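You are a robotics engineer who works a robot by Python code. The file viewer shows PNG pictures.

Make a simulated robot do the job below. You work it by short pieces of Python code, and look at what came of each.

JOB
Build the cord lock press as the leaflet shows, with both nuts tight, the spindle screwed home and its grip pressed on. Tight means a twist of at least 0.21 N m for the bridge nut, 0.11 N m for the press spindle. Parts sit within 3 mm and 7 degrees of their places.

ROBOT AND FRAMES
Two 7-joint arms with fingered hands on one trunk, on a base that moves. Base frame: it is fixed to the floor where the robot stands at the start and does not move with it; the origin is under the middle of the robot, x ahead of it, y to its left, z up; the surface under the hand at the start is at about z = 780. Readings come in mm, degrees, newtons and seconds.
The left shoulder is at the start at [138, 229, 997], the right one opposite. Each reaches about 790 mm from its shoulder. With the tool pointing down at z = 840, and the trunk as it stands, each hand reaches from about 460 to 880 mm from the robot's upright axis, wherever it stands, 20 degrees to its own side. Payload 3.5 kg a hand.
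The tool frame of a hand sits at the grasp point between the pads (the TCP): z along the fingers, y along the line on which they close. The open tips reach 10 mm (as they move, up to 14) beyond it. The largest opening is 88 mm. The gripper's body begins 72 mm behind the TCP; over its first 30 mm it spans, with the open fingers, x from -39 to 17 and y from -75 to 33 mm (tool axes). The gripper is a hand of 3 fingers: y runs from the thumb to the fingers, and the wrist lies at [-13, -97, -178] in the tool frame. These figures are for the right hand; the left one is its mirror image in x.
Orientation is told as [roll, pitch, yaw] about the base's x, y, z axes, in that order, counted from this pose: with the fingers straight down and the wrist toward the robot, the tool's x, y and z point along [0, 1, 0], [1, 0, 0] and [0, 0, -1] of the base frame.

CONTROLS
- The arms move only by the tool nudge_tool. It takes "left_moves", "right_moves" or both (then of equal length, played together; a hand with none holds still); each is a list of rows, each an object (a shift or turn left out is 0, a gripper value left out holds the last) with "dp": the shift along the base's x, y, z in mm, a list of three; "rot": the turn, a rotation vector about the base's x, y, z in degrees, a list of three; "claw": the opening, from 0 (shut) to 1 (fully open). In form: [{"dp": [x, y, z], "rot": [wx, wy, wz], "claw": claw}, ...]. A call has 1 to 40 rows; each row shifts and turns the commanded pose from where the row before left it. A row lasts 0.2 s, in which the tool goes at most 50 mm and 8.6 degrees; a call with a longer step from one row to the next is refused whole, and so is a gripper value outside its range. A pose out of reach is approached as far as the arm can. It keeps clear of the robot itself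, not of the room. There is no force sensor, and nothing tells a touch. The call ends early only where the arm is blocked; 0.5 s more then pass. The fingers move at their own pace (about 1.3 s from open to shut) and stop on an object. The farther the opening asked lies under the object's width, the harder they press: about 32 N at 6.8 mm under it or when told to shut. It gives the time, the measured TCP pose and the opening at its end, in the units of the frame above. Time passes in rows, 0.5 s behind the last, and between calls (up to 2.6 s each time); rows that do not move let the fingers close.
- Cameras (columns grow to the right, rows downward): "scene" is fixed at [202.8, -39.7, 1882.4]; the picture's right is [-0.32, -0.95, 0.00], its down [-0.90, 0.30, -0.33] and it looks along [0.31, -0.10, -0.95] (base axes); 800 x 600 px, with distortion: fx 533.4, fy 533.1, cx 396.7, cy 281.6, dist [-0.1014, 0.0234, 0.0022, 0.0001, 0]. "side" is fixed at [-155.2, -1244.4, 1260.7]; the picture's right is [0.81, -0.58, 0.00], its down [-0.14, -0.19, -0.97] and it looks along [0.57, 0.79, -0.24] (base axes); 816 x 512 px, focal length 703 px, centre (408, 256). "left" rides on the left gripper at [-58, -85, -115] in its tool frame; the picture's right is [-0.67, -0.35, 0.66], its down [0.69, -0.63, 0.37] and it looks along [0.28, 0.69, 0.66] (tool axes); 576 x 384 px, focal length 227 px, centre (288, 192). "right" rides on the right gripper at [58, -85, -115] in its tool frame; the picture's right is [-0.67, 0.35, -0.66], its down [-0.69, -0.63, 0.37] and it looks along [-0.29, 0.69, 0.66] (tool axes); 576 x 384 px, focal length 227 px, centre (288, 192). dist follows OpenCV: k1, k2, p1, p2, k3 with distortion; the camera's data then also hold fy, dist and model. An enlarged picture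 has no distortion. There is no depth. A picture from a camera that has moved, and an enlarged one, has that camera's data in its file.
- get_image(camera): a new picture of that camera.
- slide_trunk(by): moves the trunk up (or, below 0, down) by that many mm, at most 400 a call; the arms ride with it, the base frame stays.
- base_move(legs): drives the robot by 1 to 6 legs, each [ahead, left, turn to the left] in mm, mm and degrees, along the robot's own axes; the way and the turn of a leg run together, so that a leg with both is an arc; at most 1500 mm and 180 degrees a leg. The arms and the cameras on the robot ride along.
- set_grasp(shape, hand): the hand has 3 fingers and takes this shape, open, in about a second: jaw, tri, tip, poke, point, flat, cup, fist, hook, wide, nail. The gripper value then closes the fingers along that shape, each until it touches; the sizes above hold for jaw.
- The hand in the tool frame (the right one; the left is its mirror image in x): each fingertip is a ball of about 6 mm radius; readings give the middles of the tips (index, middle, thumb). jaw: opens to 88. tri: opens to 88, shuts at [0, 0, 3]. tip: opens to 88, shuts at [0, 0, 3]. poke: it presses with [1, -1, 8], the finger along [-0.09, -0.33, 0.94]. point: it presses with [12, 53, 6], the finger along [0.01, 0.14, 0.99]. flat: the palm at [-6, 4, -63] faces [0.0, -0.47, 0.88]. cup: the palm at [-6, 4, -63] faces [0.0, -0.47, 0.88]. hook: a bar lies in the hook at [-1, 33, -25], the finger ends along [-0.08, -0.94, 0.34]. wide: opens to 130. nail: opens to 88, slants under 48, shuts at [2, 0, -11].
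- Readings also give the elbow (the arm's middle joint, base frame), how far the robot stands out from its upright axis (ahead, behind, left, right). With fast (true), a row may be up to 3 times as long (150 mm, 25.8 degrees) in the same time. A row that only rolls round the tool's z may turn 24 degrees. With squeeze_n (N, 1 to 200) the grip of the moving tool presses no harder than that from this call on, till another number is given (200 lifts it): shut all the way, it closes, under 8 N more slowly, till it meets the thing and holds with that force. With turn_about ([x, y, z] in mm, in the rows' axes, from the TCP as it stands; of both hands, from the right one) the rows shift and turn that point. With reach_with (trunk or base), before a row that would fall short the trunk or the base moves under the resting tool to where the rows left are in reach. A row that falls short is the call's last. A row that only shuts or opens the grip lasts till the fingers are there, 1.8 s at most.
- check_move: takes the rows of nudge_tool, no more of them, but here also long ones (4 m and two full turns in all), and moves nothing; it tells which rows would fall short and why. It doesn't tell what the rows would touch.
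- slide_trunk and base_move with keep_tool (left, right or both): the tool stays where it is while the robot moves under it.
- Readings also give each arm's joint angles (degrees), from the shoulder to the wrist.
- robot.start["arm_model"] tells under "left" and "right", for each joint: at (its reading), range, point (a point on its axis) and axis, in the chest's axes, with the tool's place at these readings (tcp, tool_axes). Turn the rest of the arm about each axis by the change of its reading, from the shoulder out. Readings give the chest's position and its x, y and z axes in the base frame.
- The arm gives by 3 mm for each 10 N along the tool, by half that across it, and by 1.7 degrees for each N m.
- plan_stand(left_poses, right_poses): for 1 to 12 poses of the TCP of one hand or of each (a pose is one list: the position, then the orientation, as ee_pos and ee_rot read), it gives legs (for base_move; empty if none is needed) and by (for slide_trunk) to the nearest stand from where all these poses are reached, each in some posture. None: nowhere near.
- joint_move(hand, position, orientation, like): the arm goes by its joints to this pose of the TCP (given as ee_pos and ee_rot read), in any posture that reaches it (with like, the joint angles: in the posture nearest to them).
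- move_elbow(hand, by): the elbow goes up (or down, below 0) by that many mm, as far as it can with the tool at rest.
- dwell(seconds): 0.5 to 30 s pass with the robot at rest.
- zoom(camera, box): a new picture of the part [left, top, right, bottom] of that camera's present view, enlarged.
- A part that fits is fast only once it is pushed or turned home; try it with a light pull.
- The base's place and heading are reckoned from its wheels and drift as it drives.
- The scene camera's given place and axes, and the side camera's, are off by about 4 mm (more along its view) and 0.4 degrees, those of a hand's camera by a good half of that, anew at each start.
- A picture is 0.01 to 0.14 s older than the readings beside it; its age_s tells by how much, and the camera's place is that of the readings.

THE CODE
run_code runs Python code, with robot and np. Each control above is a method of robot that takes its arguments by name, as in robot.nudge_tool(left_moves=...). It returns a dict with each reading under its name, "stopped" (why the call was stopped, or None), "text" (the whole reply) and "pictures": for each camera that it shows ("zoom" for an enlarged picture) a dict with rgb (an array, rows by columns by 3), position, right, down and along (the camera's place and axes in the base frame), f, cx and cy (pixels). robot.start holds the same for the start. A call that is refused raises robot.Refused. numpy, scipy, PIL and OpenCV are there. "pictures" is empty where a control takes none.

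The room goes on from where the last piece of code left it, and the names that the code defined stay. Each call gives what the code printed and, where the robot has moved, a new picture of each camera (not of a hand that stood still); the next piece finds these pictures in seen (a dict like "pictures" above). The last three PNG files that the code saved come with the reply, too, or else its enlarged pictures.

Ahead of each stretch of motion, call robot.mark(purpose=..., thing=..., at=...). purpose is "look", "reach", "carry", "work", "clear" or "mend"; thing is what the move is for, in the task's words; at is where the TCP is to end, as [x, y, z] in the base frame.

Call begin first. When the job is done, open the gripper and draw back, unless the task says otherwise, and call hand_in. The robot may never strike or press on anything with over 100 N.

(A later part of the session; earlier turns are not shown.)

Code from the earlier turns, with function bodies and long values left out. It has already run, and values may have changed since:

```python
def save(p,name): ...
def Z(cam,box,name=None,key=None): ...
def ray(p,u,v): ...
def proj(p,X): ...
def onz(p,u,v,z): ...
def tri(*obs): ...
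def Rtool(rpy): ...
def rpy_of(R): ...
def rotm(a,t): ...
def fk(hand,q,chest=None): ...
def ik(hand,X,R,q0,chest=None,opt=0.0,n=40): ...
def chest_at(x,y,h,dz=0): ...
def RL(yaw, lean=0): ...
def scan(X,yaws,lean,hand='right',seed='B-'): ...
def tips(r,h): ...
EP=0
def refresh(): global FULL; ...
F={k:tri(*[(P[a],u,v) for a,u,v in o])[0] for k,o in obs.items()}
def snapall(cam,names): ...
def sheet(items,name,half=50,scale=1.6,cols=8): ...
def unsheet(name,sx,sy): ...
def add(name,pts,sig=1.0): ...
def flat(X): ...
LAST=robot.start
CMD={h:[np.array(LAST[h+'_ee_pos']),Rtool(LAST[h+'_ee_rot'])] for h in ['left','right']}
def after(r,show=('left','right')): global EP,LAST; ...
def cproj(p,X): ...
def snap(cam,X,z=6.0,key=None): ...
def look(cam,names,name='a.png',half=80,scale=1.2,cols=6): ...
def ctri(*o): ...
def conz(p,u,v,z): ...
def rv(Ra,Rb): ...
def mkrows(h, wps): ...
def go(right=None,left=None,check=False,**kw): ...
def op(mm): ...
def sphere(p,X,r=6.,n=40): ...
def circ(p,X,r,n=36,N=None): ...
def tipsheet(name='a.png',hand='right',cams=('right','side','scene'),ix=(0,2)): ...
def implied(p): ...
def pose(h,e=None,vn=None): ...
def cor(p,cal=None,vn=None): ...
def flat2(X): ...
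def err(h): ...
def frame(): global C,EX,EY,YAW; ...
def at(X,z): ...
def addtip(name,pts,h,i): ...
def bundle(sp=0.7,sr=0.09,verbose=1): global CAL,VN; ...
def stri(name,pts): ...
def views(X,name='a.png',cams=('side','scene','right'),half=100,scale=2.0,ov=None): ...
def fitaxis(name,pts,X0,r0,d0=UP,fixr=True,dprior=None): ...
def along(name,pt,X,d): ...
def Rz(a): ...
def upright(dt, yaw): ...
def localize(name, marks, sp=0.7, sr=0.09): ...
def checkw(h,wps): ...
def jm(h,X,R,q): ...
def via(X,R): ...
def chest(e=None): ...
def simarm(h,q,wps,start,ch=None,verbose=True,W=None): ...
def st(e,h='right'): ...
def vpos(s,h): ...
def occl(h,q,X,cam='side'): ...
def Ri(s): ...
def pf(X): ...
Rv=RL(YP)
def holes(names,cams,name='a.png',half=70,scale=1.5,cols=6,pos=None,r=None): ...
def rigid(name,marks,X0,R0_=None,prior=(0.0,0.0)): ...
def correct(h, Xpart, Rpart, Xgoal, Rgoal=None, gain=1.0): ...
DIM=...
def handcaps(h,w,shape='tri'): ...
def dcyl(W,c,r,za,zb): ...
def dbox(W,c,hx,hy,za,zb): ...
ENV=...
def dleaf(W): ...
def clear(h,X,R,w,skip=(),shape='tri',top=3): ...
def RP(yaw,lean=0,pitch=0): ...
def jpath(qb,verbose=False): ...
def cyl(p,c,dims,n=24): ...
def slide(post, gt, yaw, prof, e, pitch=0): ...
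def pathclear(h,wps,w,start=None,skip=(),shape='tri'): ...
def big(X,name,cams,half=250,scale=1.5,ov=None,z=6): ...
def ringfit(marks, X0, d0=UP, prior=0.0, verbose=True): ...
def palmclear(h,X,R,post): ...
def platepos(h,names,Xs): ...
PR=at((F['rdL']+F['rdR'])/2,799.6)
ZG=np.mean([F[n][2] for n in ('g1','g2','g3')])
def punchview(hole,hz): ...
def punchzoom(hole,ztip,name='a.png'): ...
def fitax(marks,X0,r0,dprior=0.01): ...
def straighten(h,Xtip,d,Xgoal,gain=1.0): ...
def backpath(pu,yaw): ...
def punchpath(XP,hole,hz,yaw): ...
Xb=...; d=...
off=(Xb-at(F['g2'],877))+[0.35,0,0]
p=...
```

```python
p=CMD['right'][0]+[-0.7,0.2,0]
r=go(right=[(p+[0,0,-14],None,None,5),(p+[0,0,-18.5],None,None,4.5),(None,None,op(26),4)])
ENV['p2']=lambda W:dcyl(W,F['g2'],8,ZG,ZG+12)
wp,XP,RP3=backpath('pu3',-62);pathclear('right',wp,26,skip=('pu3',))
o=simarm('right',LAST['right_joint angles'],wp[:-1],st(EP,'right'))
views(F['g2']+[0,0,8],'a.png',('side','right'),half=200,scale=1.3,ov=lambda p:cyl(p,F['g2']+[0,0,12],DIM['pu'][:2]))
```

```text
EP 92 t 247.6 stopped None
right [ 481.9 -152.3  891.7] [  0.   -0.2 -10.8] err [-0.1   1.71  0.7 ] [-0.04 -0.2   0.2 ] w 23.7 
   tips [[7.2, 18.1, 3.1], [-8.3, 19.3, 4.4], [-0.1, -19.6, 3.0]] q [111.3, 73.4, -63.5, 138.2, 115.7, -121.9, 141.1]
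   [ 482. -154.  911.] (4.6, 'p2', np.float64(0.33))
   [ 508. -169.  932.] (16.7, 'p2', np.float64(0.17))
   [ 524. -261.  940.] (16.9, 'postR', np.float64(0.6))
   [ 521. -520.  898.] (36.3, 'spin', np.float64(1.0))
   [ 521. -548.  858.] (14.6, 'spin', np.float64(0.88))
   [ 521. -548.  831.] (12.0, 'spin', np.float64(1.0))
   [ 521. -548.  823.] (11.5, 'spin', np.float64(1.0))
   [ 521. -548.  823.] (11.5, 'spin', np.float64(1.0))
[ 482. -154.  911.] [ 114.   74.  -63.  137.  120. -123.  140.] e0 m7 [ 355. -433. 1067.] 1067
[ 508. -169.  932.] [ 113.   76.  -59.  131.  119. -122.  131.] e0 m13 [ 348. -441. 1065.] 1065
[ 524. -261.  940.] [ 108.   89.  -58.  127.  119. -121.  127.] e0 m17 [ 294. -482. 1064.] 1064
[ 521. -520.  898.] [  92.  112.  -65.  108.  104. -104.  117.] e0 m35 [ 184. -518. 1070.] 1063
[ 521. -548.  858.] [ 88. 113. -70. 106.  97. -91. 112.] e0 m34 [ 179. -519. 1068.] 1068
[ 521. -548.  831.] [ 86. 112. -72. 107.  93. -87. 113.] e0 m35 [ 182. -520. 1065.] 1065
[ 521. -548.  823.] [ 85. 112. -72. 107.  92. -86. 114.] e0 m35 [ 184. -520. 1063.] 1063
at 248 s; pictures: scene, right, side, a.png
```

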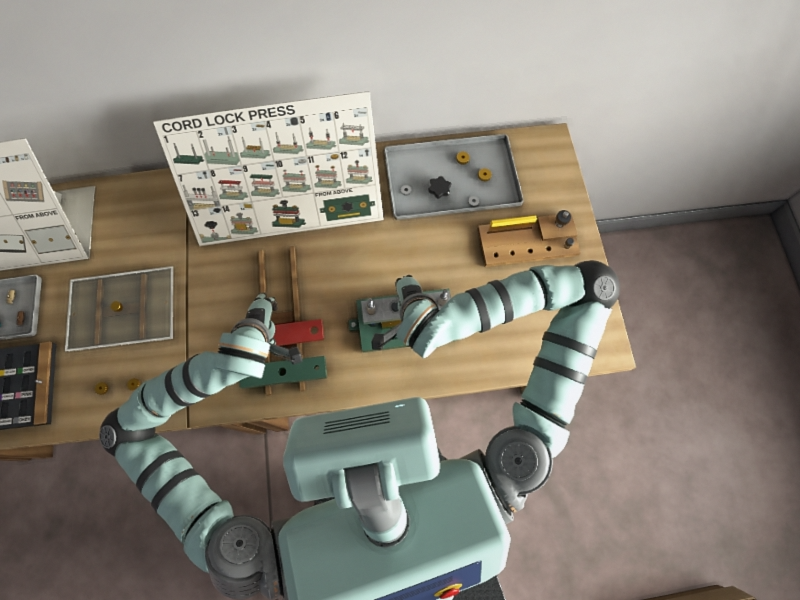

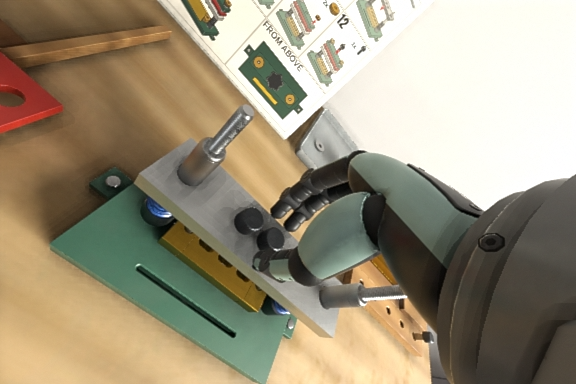

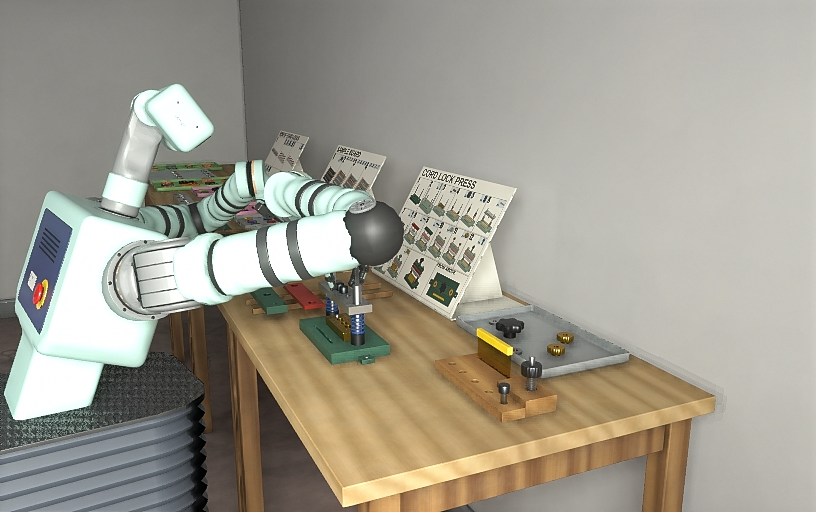

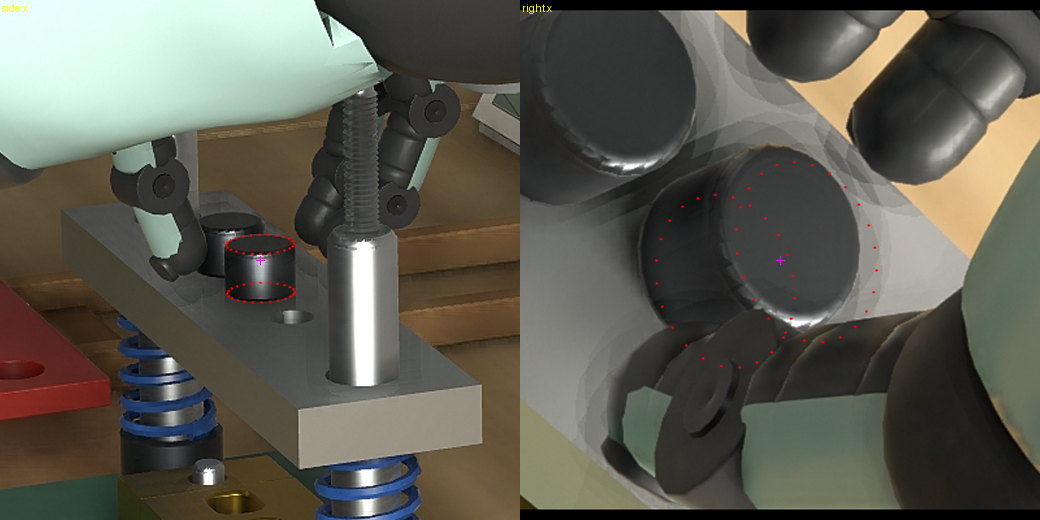

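```python
robot.mark(purpose='reach',thing='third punch',at=[float(a) for a in XP])
r=go(right=wp)
if not r['stopped']: r=go(right=[(None,None,0.0,4)],squeeze_n=6)
views(F['pu3']-[0,0,8],'a.png',('side','scene','right'),half=200,scale=1.3,ov=lambda p:cyl(p,F['pu3'],DIM['pu'][:3]))
wp=punchpath(XP,'g3',43.5,-62);pathclear('right',wp+[(wp[6][0]-[0,0,27],None,op(26))],10,skip=('pu3',))
```

```text
EP 93 t 251.8 stopped None
right [ 518.7 -549.1  823.5] [ -0.1  -0.1 -61.7] err [-2.04 -0.65  0.2 ] [-0.14  0.04  0.3 ] w 24.3 
   tips [[7.0, 18.6, 3.1], [-8.3, 19.3, 4.4], [-0.1, -19.6, 3.0]] q [82.5, 112.1, -70.0, 108.0, 91.5, -85.8, 114.3]
EP 94 t 252.9 stopped None
right [ 518.9 -549.1  823.4] [ -0.1   0.  -61.7] err [-1.84 -0.65  0.1 ] [-0.05  0.09  0.3 ] w 9.4 
   tips [[7.5, 13.4, 2.8], [-8.5, 9.7, 3.1], [0.9, -10.1, 3.4]] q [82.6, 112.1, -70.0, 107.9, 91.6, -85.8, 114.3]
   [ 521. -548.  831.] (11.3, 'spin', np.float64(0.5))
   [ 521. -548.  855.] (12.1, 'spin', np.float64(0.25))
   [ 518. -523.  898.] (16.0, 'spin', np.float64(0.12))
   [ 522. -261.  940.] (36.4, 'postR', np.float64(1.0))
   [ 505. -193.  938.] (17.8, 'postR', np.float64(0.55))
   [ 478. -177.  926.] (29.3, 'postR', np.float64(0.2))
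   [ 478. -177.  917.] (22.0, 'p2', np.float64(1.0))
   [ 478. -177.  917.] (22.0, 'p2', np.float64(1.0))
   [ 478. -177.  917.] (22.0, 'p2', np.float64(1.0))
   [ 478. -177.  890.] (3.9, 'grey', np.float64(1.0))
at 253 s; pictures: scene, right, side, a.png
```

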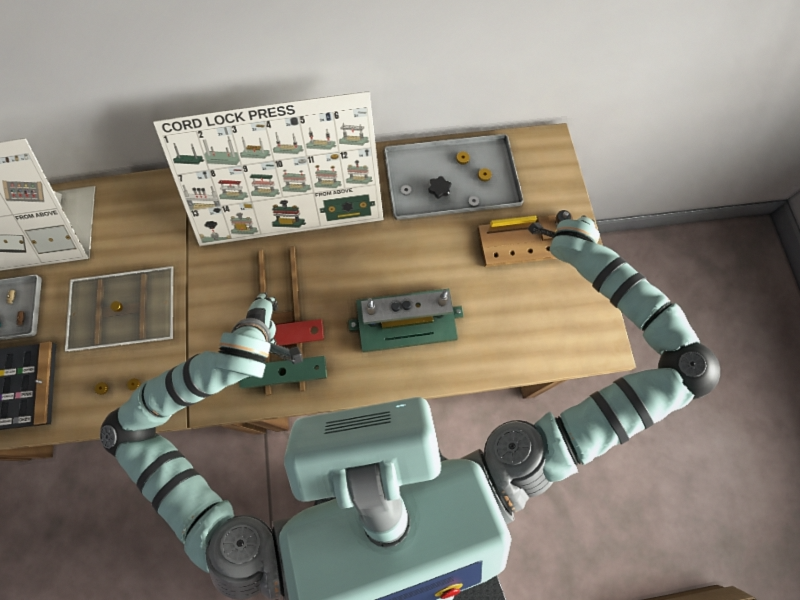

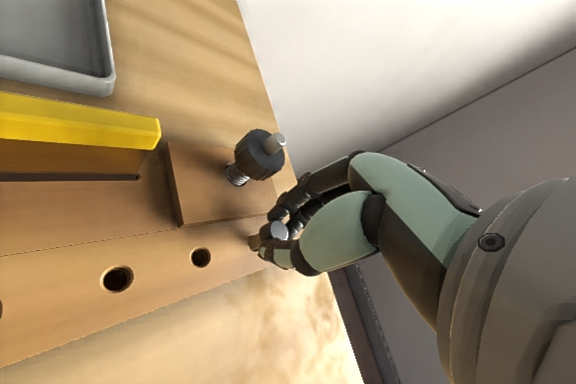

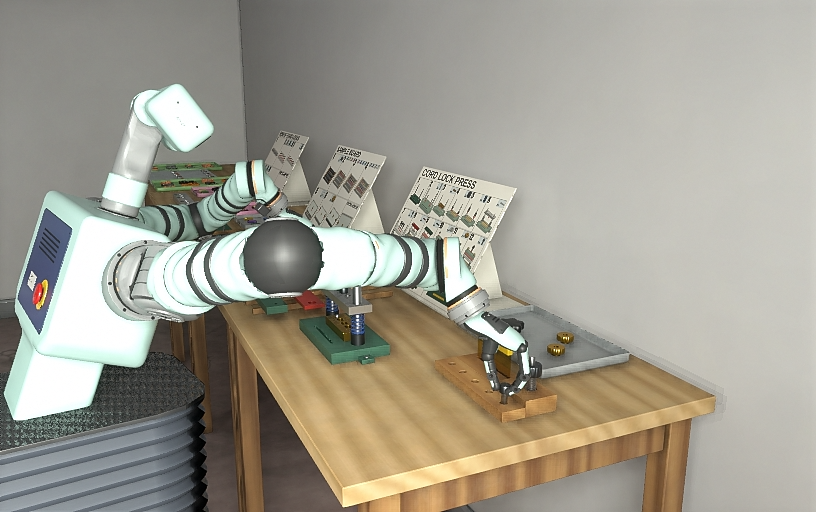

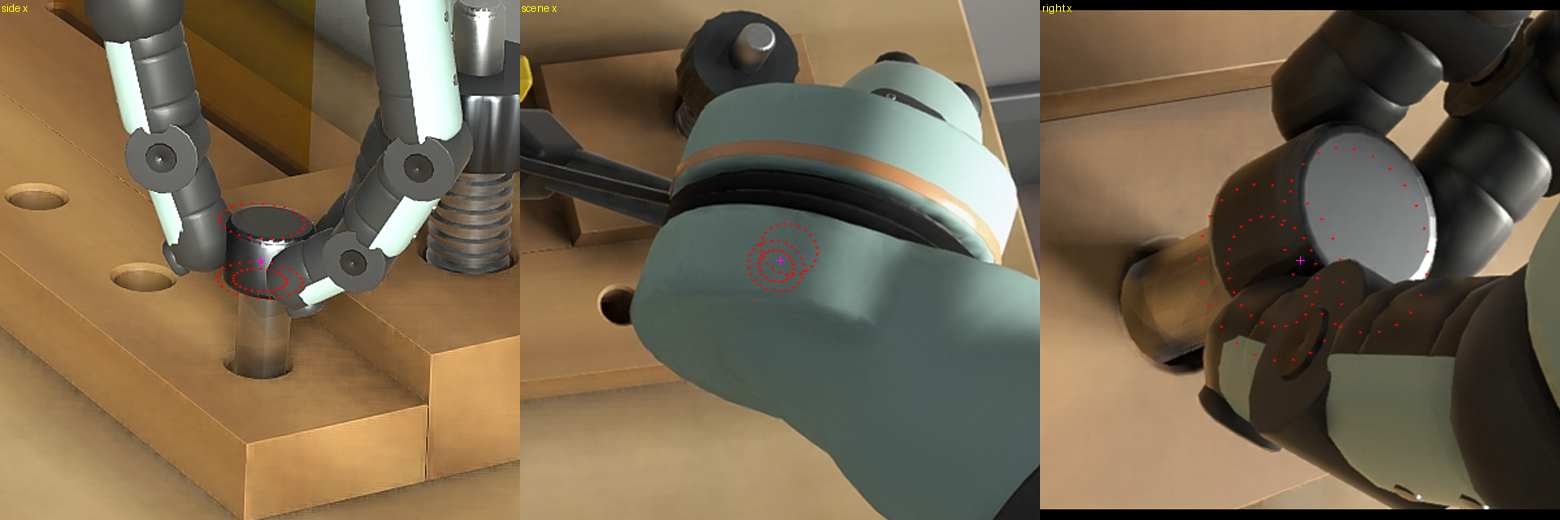

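```python
ENV.pop('pu3',None)
robot.mark(purpose='carry',thing='third punch',at=[float(a) for a in at(F['g3'],888)])
r=go(right=wp+[(None,None,None,4)])
punchzoom('g3',877)
```

```text
EP 95 t 257.8 stopped None
right [ 477.4 -176.6  917.4] [ -0.2   0.  -11.1] err [-0.42  0.27  0.2 ] [-0.2   0.04 -0.1 ] w 7.3 
   tips [[6.6, 13.5, 4.1], [-7.9, 9.0, 3.7], [0.9, -10.1, 3.4]] q [114.8, 79.6, -61.5, 138.1, 121.0, -120.8, 135.8]
at 258 s; pictures: scene, right, side, a.png, b.png
```

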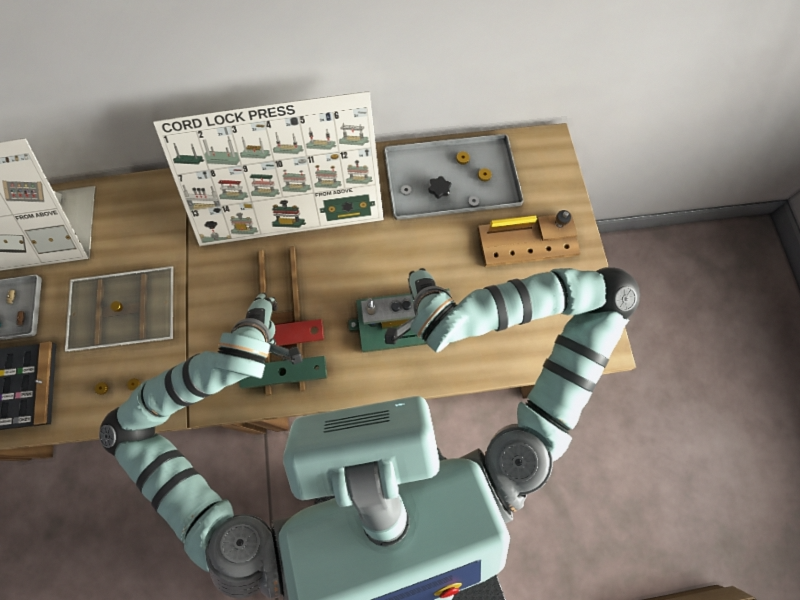

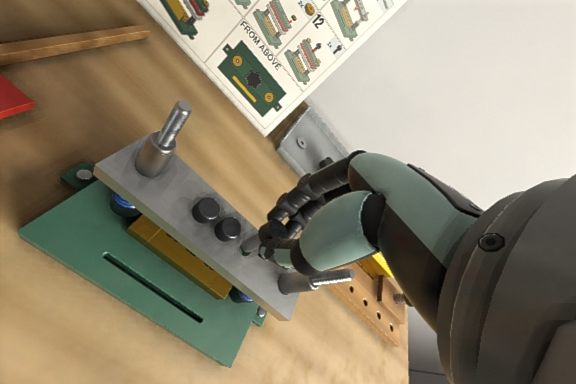

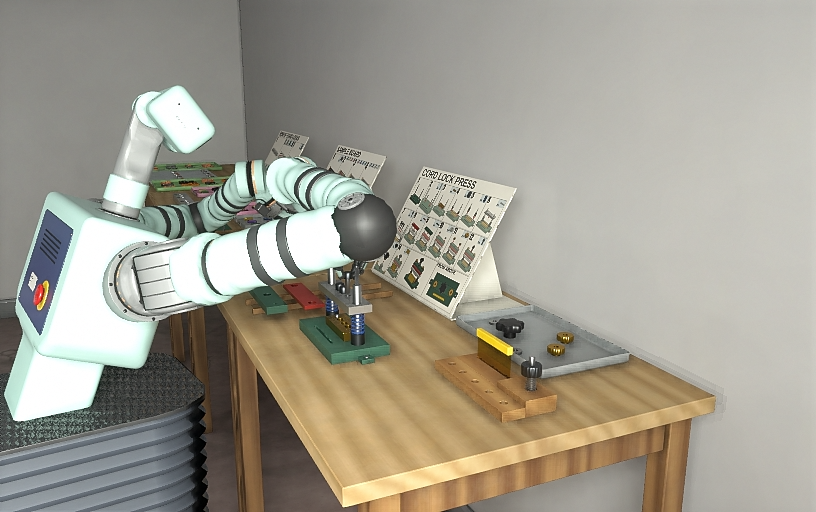

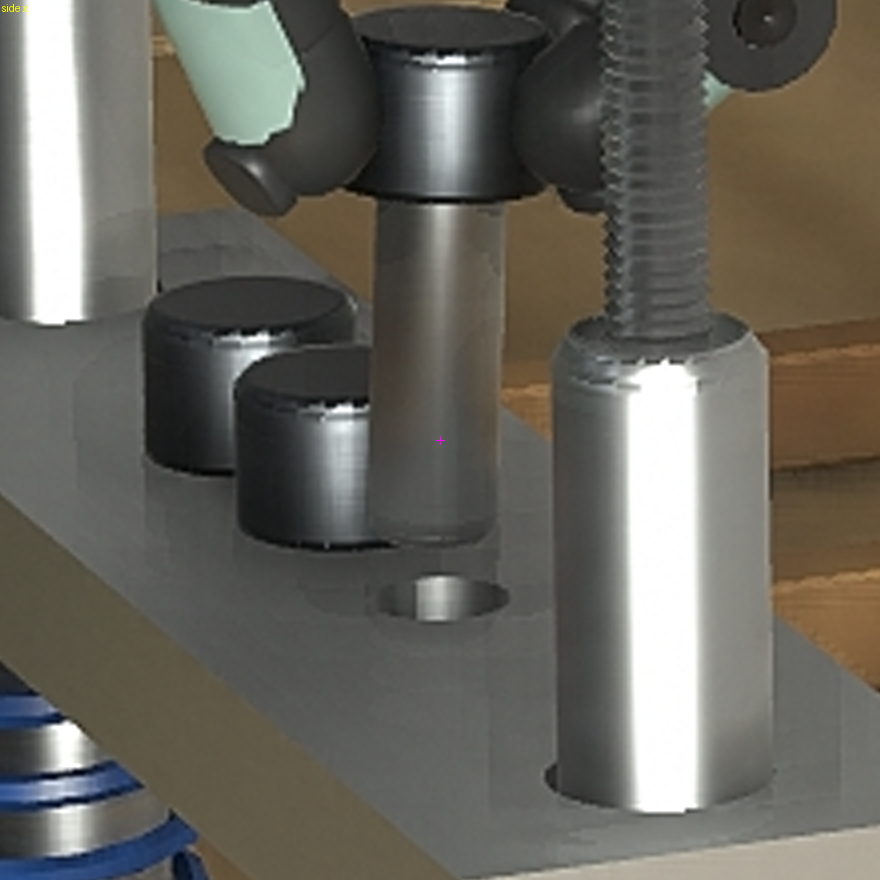

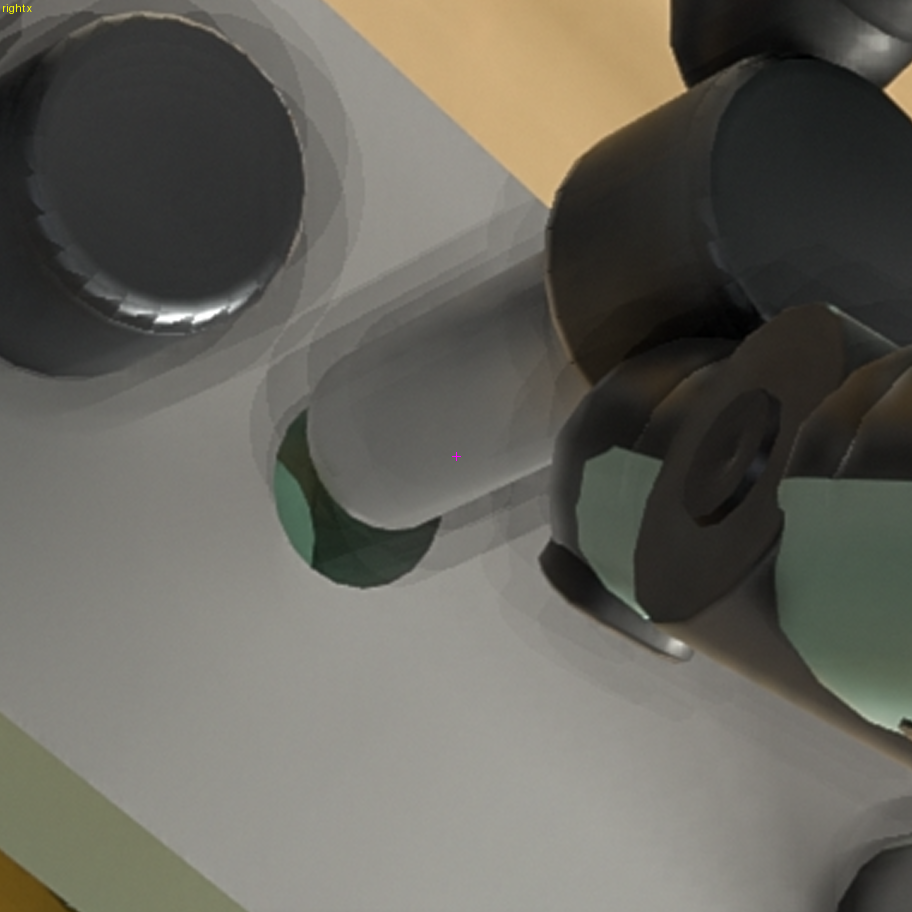

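```python
localize('b.png',[(359,488,'g3')])
Xb,d=fitax([('a.png',376,215),('a.png',505,215),('a.png',368,505),('a.png',498,505),('b.png',350,350),('b.png',540,255),('b.png',440,518),('b.png',548,465)],at(F['g3'],877),5,dprior=0.5)
tipz=along('a.png',(432,528),Xb,d)[2];print(tipz)
off=(Xb-at(F['g3'],877))
p=CMD['right'][0]-off-[0,0,tipz-(ZG+1.6)]
r=go(right=[(p,None,None,2.5),(None,None,None,4)])
punchzoom('g3',877)
```

```text
loc ('right', 95) [ 0.15 -0.4   0.26 -0.   -0.    0.  ] [0.2 0. ]
axis off [0.31 2.28 0.  ] d [0.058 0.012 0.998] tilt 3.4 r 4.95 res [-0.05 -0.05 -0.    0.01  0.1  -0.05  0.14 -0.09]
881.2719644798419
EP 96 t 258.5 stopped None
right [ 476.7 -177.8  914. ] [ -0.2   0.  -11.1] err [-0.82  1.35  0.17] [-0.2   0.04 -0.1 ] w 7.2 
   tips [[6.6, 13.5, 4.1], [-7.9, 9.0, 3.7], [0.9, -10.1, 3.4]] q [114.0, 80.0, -61.4, 138.5, 120.2, -120.3, 135.5]
at 259 s; pictures: scene, right, side, a.png, b.png
```

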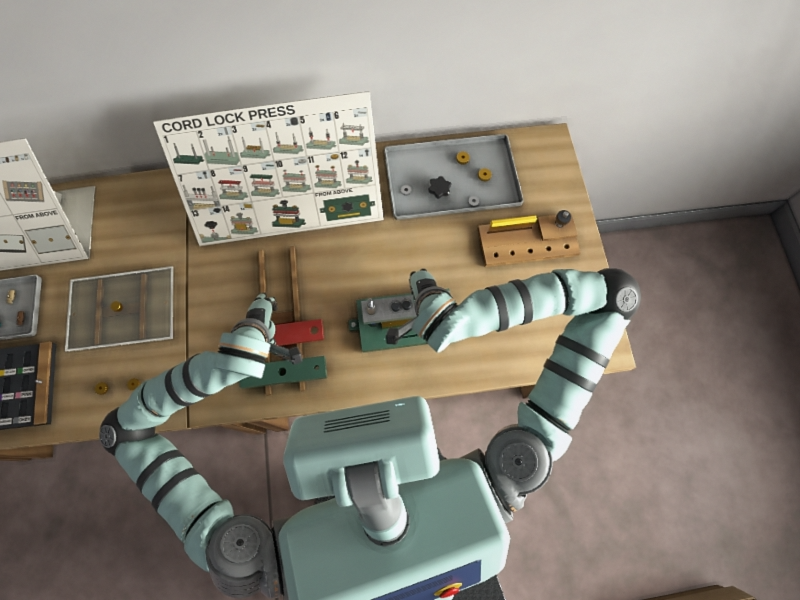

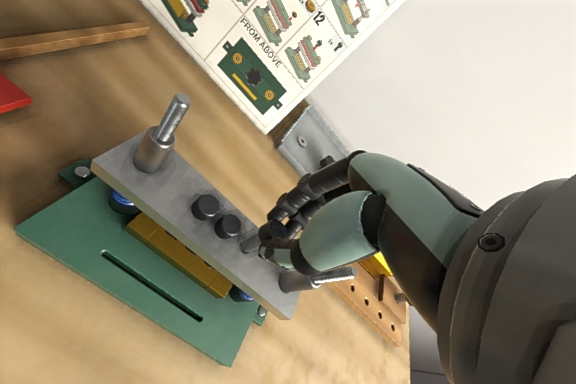

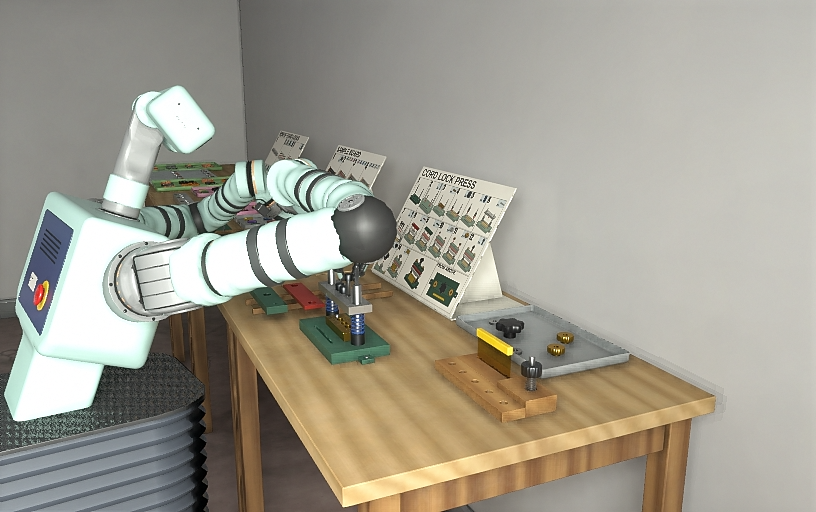

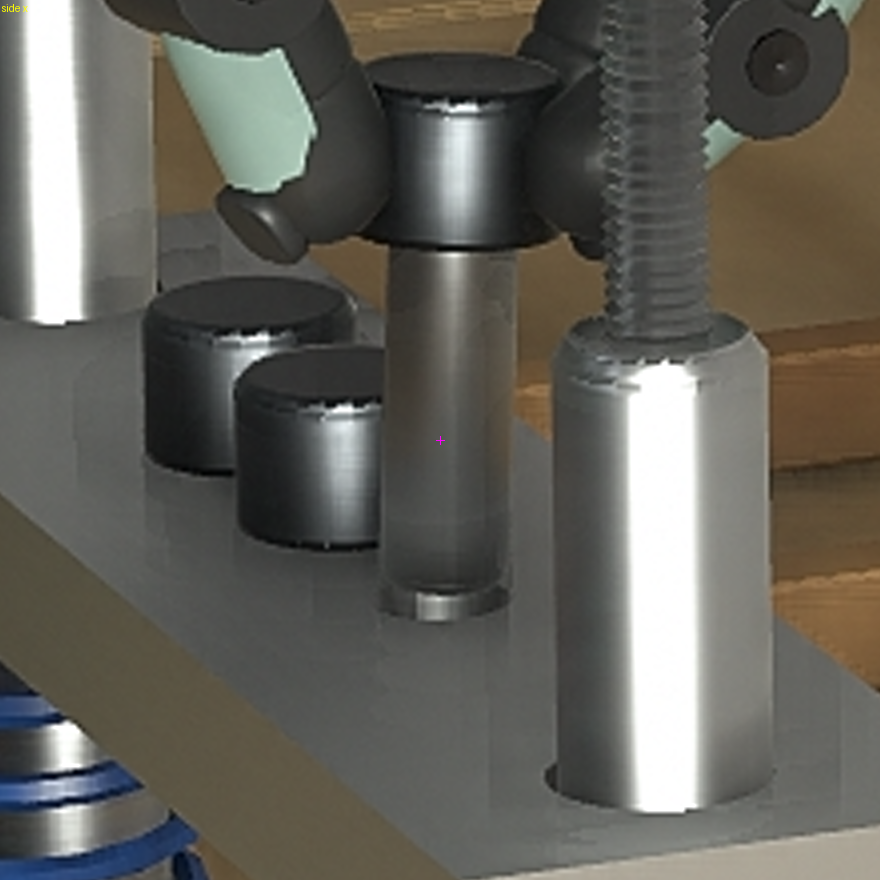

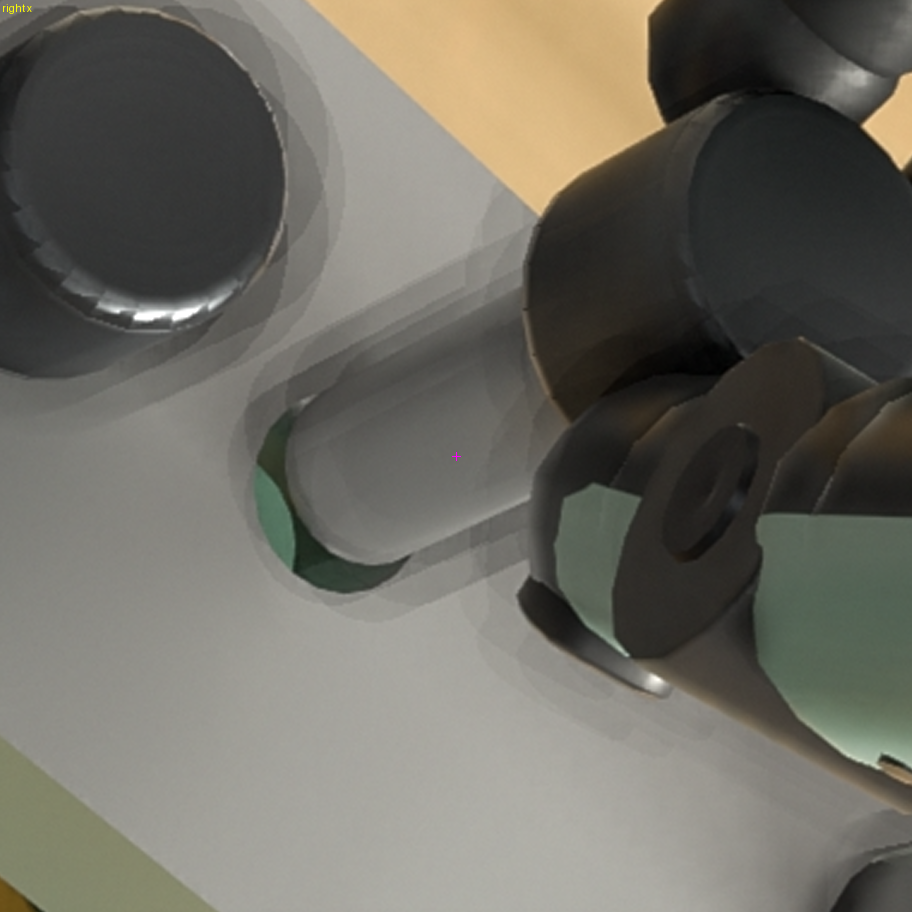

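```python
localize('b.png',[(339,493,'g3')])
Xb,d=fitax([('a.png',388,260),('a.png',518,260),('a.png',382,555),('a.png',512,555),('b.png',330,385),('b.png',518,291),('b.png',412,553),('b.png',528,498)],at(F['g3'],877),5,dprior=0.5)
off=(Xb-at(F['g3'],877))+[0.2,0,0]
if np.linalg.norm(off)<1.6:
    p=CMD['right'][0]-off
    r=go(right=[(p+[0,0,-0.4],None,None,2),(p+[0,0,-6.5],None,None,2),(None,None,None,4)])
    punchzoom('g3',872)
```

```text
loc ('right', 96) [ 0.56 -1.06  0.77 -0.01 -0.01  0.  ] [ 0.4 -0. ]
axis off [0.47 0.29 0.  ] d [0.053 0.013 0.999] tilt 3.1 r 4.93 res [ 0.   -0.    0.02  0.02  0.04 -0.06  0.08 -0.1 ]
EP 97 t 259.8 stopped None
right [ 475.8 -179.1  908.3] [ -0.2   0.  -11.1] err [-1.05  0.34  0.97] [-0.2   0.04 -0.1 ] w 9.0 
   tips [[7.0, 11.8, 3.2], [-8.0, 10.5, 2.7], [-1.5, -11.4, 3.7]] q [112.9, 80.1, -61.7, 139.3, 118.7, -119.7, 135.7]
at 260 s; pictures: scene, right, side, a.png, b.png
```

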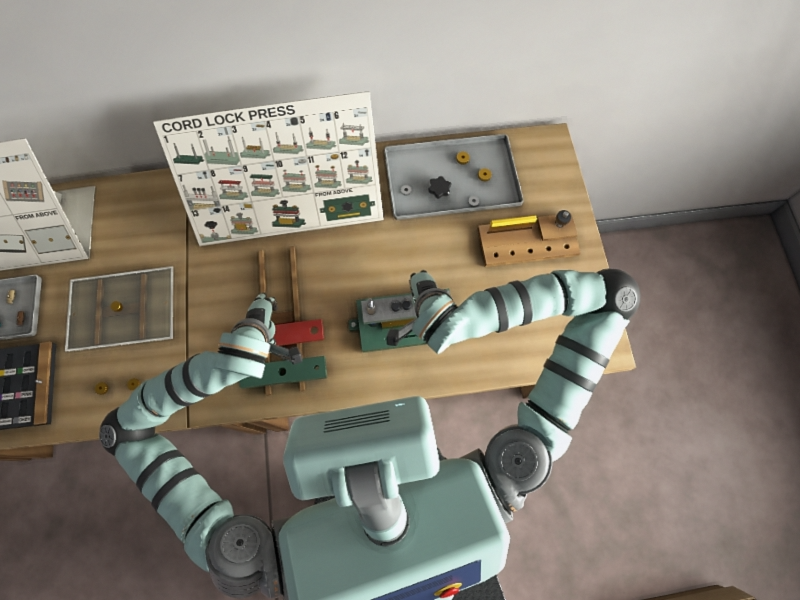

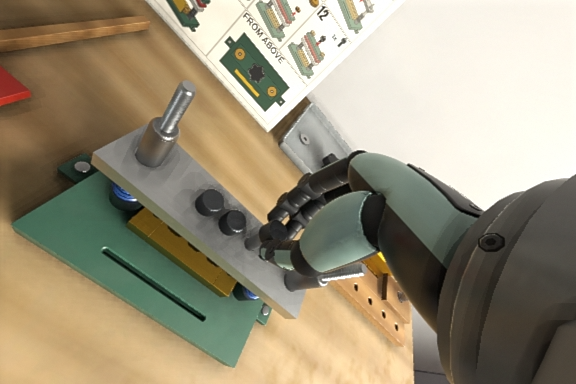

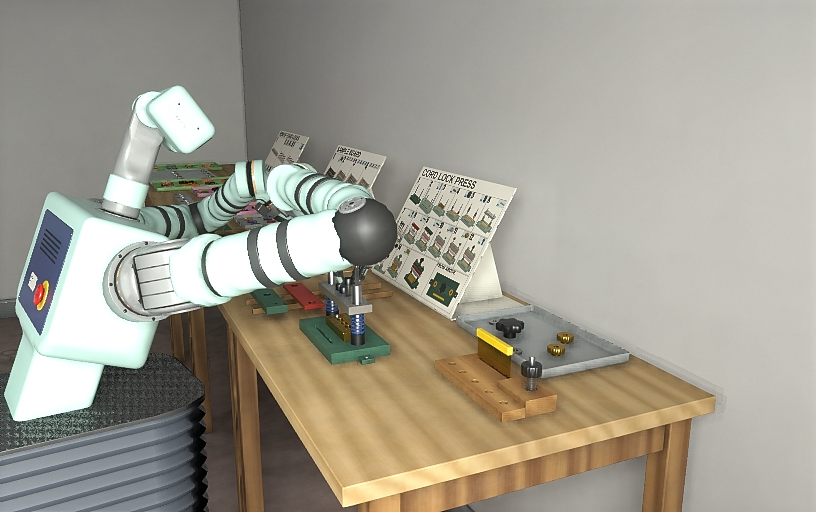

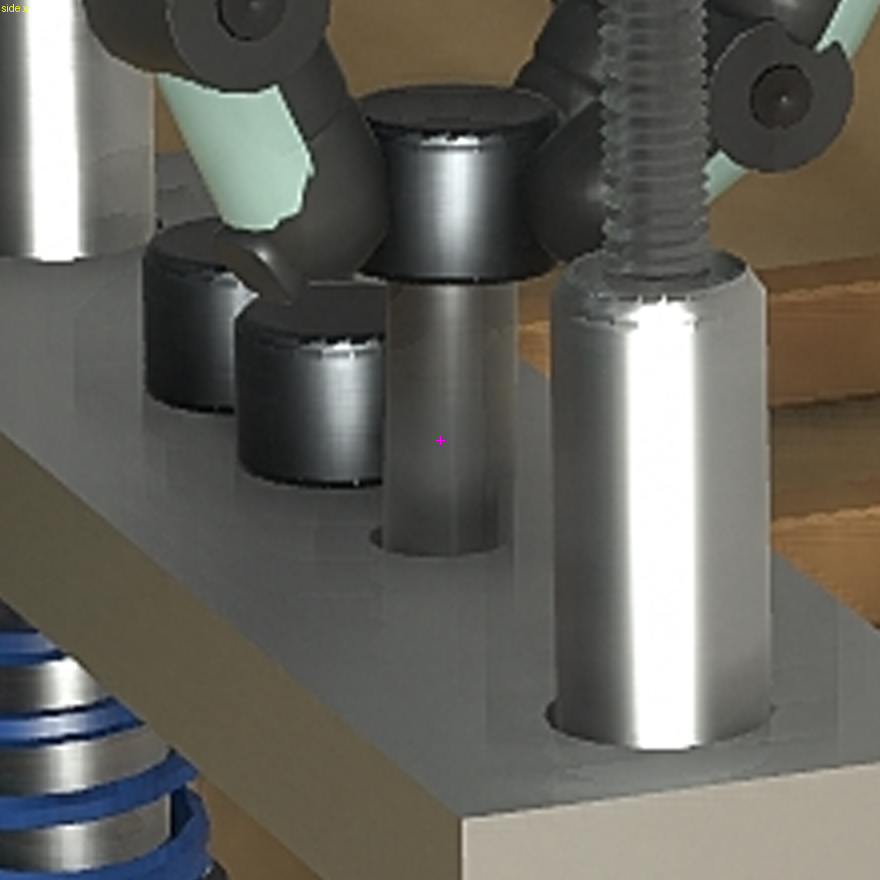

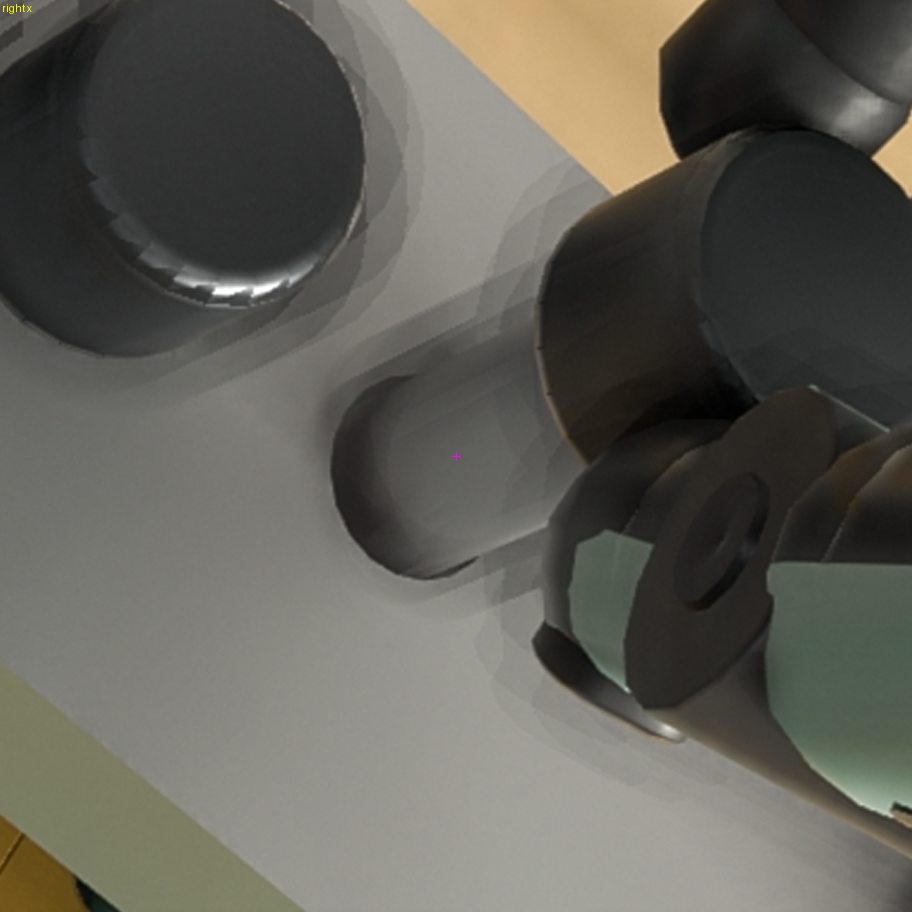

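```python
p=CMD['right'][0]+[-1.2,0.4,0]
r=go(right=[(p+[0,0,-13],None,None,4.5),(p+[0,0,-17.5],None,None,4.5),(None,None,op(26),4)])
ENV['p3']=lambda W:dcyl(W,F['g3'],8,ZG,ZG+12)
views(F['g2']+[0,0,8],'a.png',('side','right'),half=200,scale=1.3,ov=lambda p:cyl(p,F['g3']+[0,0,12],DIM['pu'][:2]))
p=CMD['right'][0]
for X,yaw in (([700,-270,930],-11),([740,-265,900],-11),([760,-258,860],-11),([660,-380,900],-11),([690,-392,860],-11),([690,-392,860],-60),([690,-392,860],30)):
    o=simarm('right',LAST['right_joint angles'],[(p+[0,0,40],None),(np.array(X,float),RL(yaw))],st(EP,'right'),verbose=False)
    print(X,yaw,o[-1][0].round(),o[-1][1].round(),[occl('right',o[-1][0],at(F[n],915)) for n in ('postL','postR')])
print(pf(F['wasA']),pf(F['wasB']),pf(F['trFL']),pf(F['trFR']),pf(F['knob']))
```

```text
EP 98 t 261.9 stopped None
right [ 473.6 -178.2  890.3] [ -0.2   0.  -11.1] err [-2.05  0.84  0.47] [-0.2   0.04 -0.1 ] w 22.6 
   tips [[6.1, 18.5, 3.7], [-8.0, 19.2, 2.8], [-0.4, -20.2, 2.8]] q [110.3, 79.6, -61.2, 140.9, 116.4, -119.8, 137.3]
[700, -270, 930] -11 [ 101.   67.  -50.   84.   97. -106.   82.] [ 383. -419. 1007.] [np.float64(12.0), np.float64(28.0)]
[740, -265, 900] -11 [100.  60. -50.  74.  90. -99.  75.] [ 404. -393.  990.] [np.float64(14.0), np.float64(23.0)]
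[760, -258, 860] -11 [ 98.  56. -52.  69.  85. -93.  71.] [ 413. -379.  972.] [np.float64(22.0), np.float64(12.0)]
[660, -380, 900] -11 [ 89.  85. -48.  92.  99. -90.  68.] [ 307. -487. 1009.] [np.float64(22.0), np.float64(4.0)]
[690, -392, 860] -11 [ 86.  80. -48.  84.  94. -84.  62.] [ 324. -478.  987.] [np.float64(35.0), np.float64(15.0)]
[690, -392, 860] -60 [ 101.   71.  -66.   78.   97. -117.  127.] [ 370. -434. 1008.] [np.float64(10.0), np.float64(24.0)]
[690, -392, 860] 30 [ 82.  76. -38.  69. 119. -84.   4.] [ 333. -471.  968.] [np.float64(48.0), np.float64(27.0)]
[304.5 -41.4 789.9] [ 256.4 -192.   789.9] [234.   -7.6 799. ] [ 235.2 -300.8  799. ] [ 290.9 -117.   813.5]
at 262 s; pictures: scene, right, side, a.png
```

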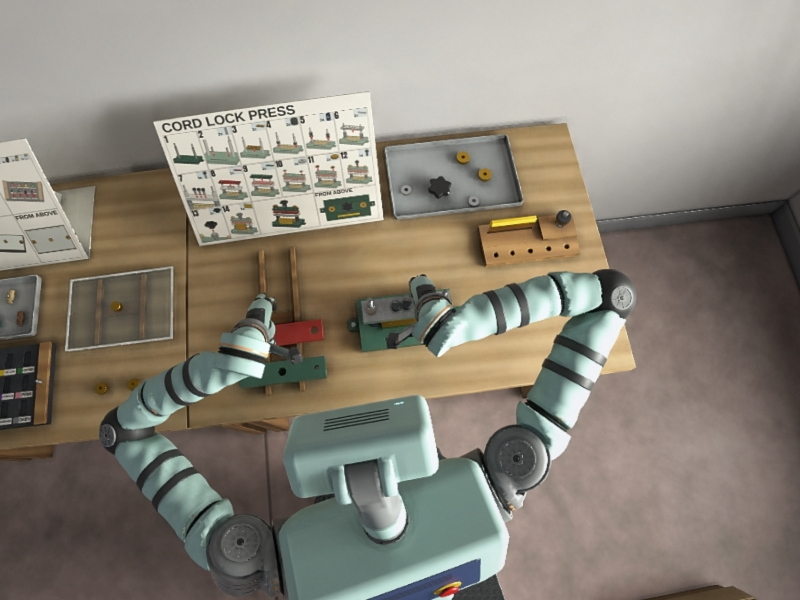

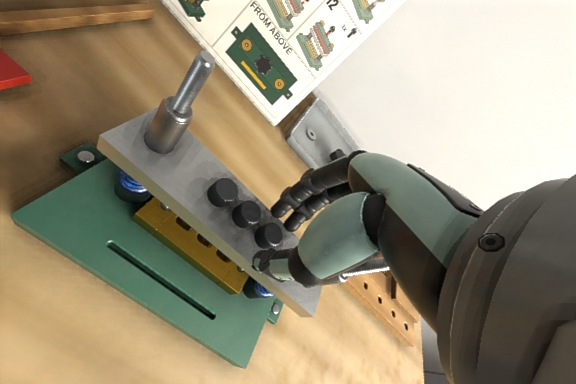

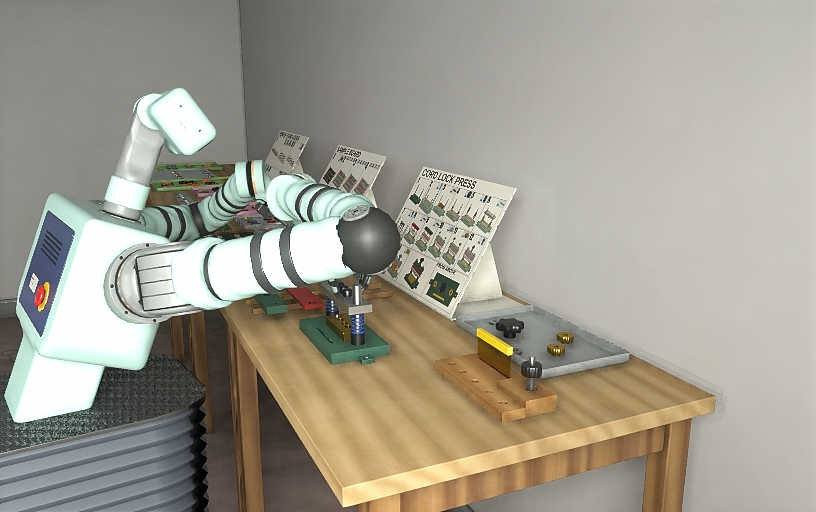

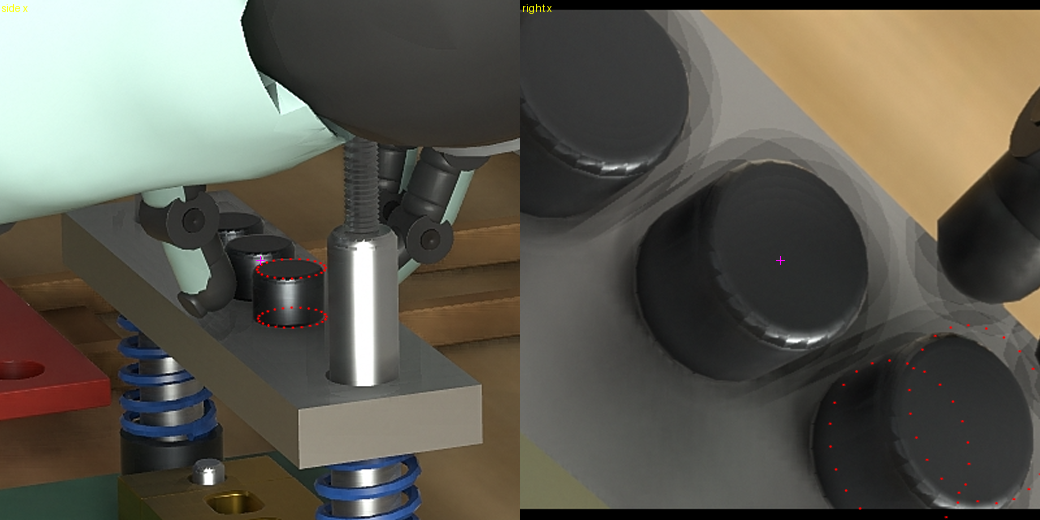

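```python
wp=[(p+[0,0,20],None,None,10),(at(p,932)+EX*32-EY*3,None,None,25),(at(F['postR'],940)+EX*75-EY*10,None,None,40),(at(F['wasB'],880)-EX*8+EY*5,None,op(40),45)]
pathclear('right',wp,26)
lw=[(PR+[0,0,22],Rv,None,20),(PR,Rv,None,7.5),(None,None,None,4)]
robot.mark(purpose='reach',thing='red plate',at=[float(a) for a in PR])
r=go(right=wp,left=lw)
if not r['stopped']: r=go(left=[(None,None,0.0,4)],squeeze_n=25)
print(tips(LAST,'left')-PR)
views(PR,'a.png',('side','scene','left'),half=200,scale=1.3)
```

```text
[ 476. -179.  910.] (5.2, 'p3', np.float64(0.33))
   [ 506. -188.  932.] (16.0, 'p3', np.float64(0.17))
   [ 538. -249.  940.] (20.8, 'postR', np.float64(0.45))
   [ 687. -388.  880.] (39.9, 'postR', np.float64(0.03))
EP 99 t 264.7 stopped None
right [ 685.6 -388.2  879. ] [  0.    0.1 -10.9] err [-1.64 -0.59 -1.  ] [0.02 0.1  0.1 ] w 36.3 
   tips [[7.7, 26.1, 4.3], [-7.8, 26.5, 3.4], [0.2, -26.0, 2.9]] q [87.0, 80.6, -46.8, 85.5, 95.4, -87.7, 63.7]
left [527.3 106.4 801.5] [  0.    0.  -11.2] err [-0.49  1.61  1.9 ] [0.   0.   0.06] w 57.5 
   tips [[-6.9, 33.2, 3.4], [8.1, 33.9, 3.3], [-0.5, -35.0, 3.4]] q [72.4, 49.3, -35.9, 129.2, 90.2, -126.8, 106.2]
EP 100 t 266.0 stopped None
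left [526.7 106.4 800.3] [  0.    0.1 -11.2] err [-1.09  1.61  0.7 ] [0.02 0.1  0.06] w 39.5 
   tips [[-8.4, 25.1, 3.5], [7.7, 25.0, 3.2], [-0.6, -27.2, 1.8]] q [72.3, 49.3, -35.9, 129.1, 90.1, -126.8, 106.2]
[[ 21.894 -11.501  -2.844]
 [ 24.924   4.312  -2.544]
 [-27.892   6.309  -1.053]]
at 266 s; pictures: scene, right, left, side, a.png
```

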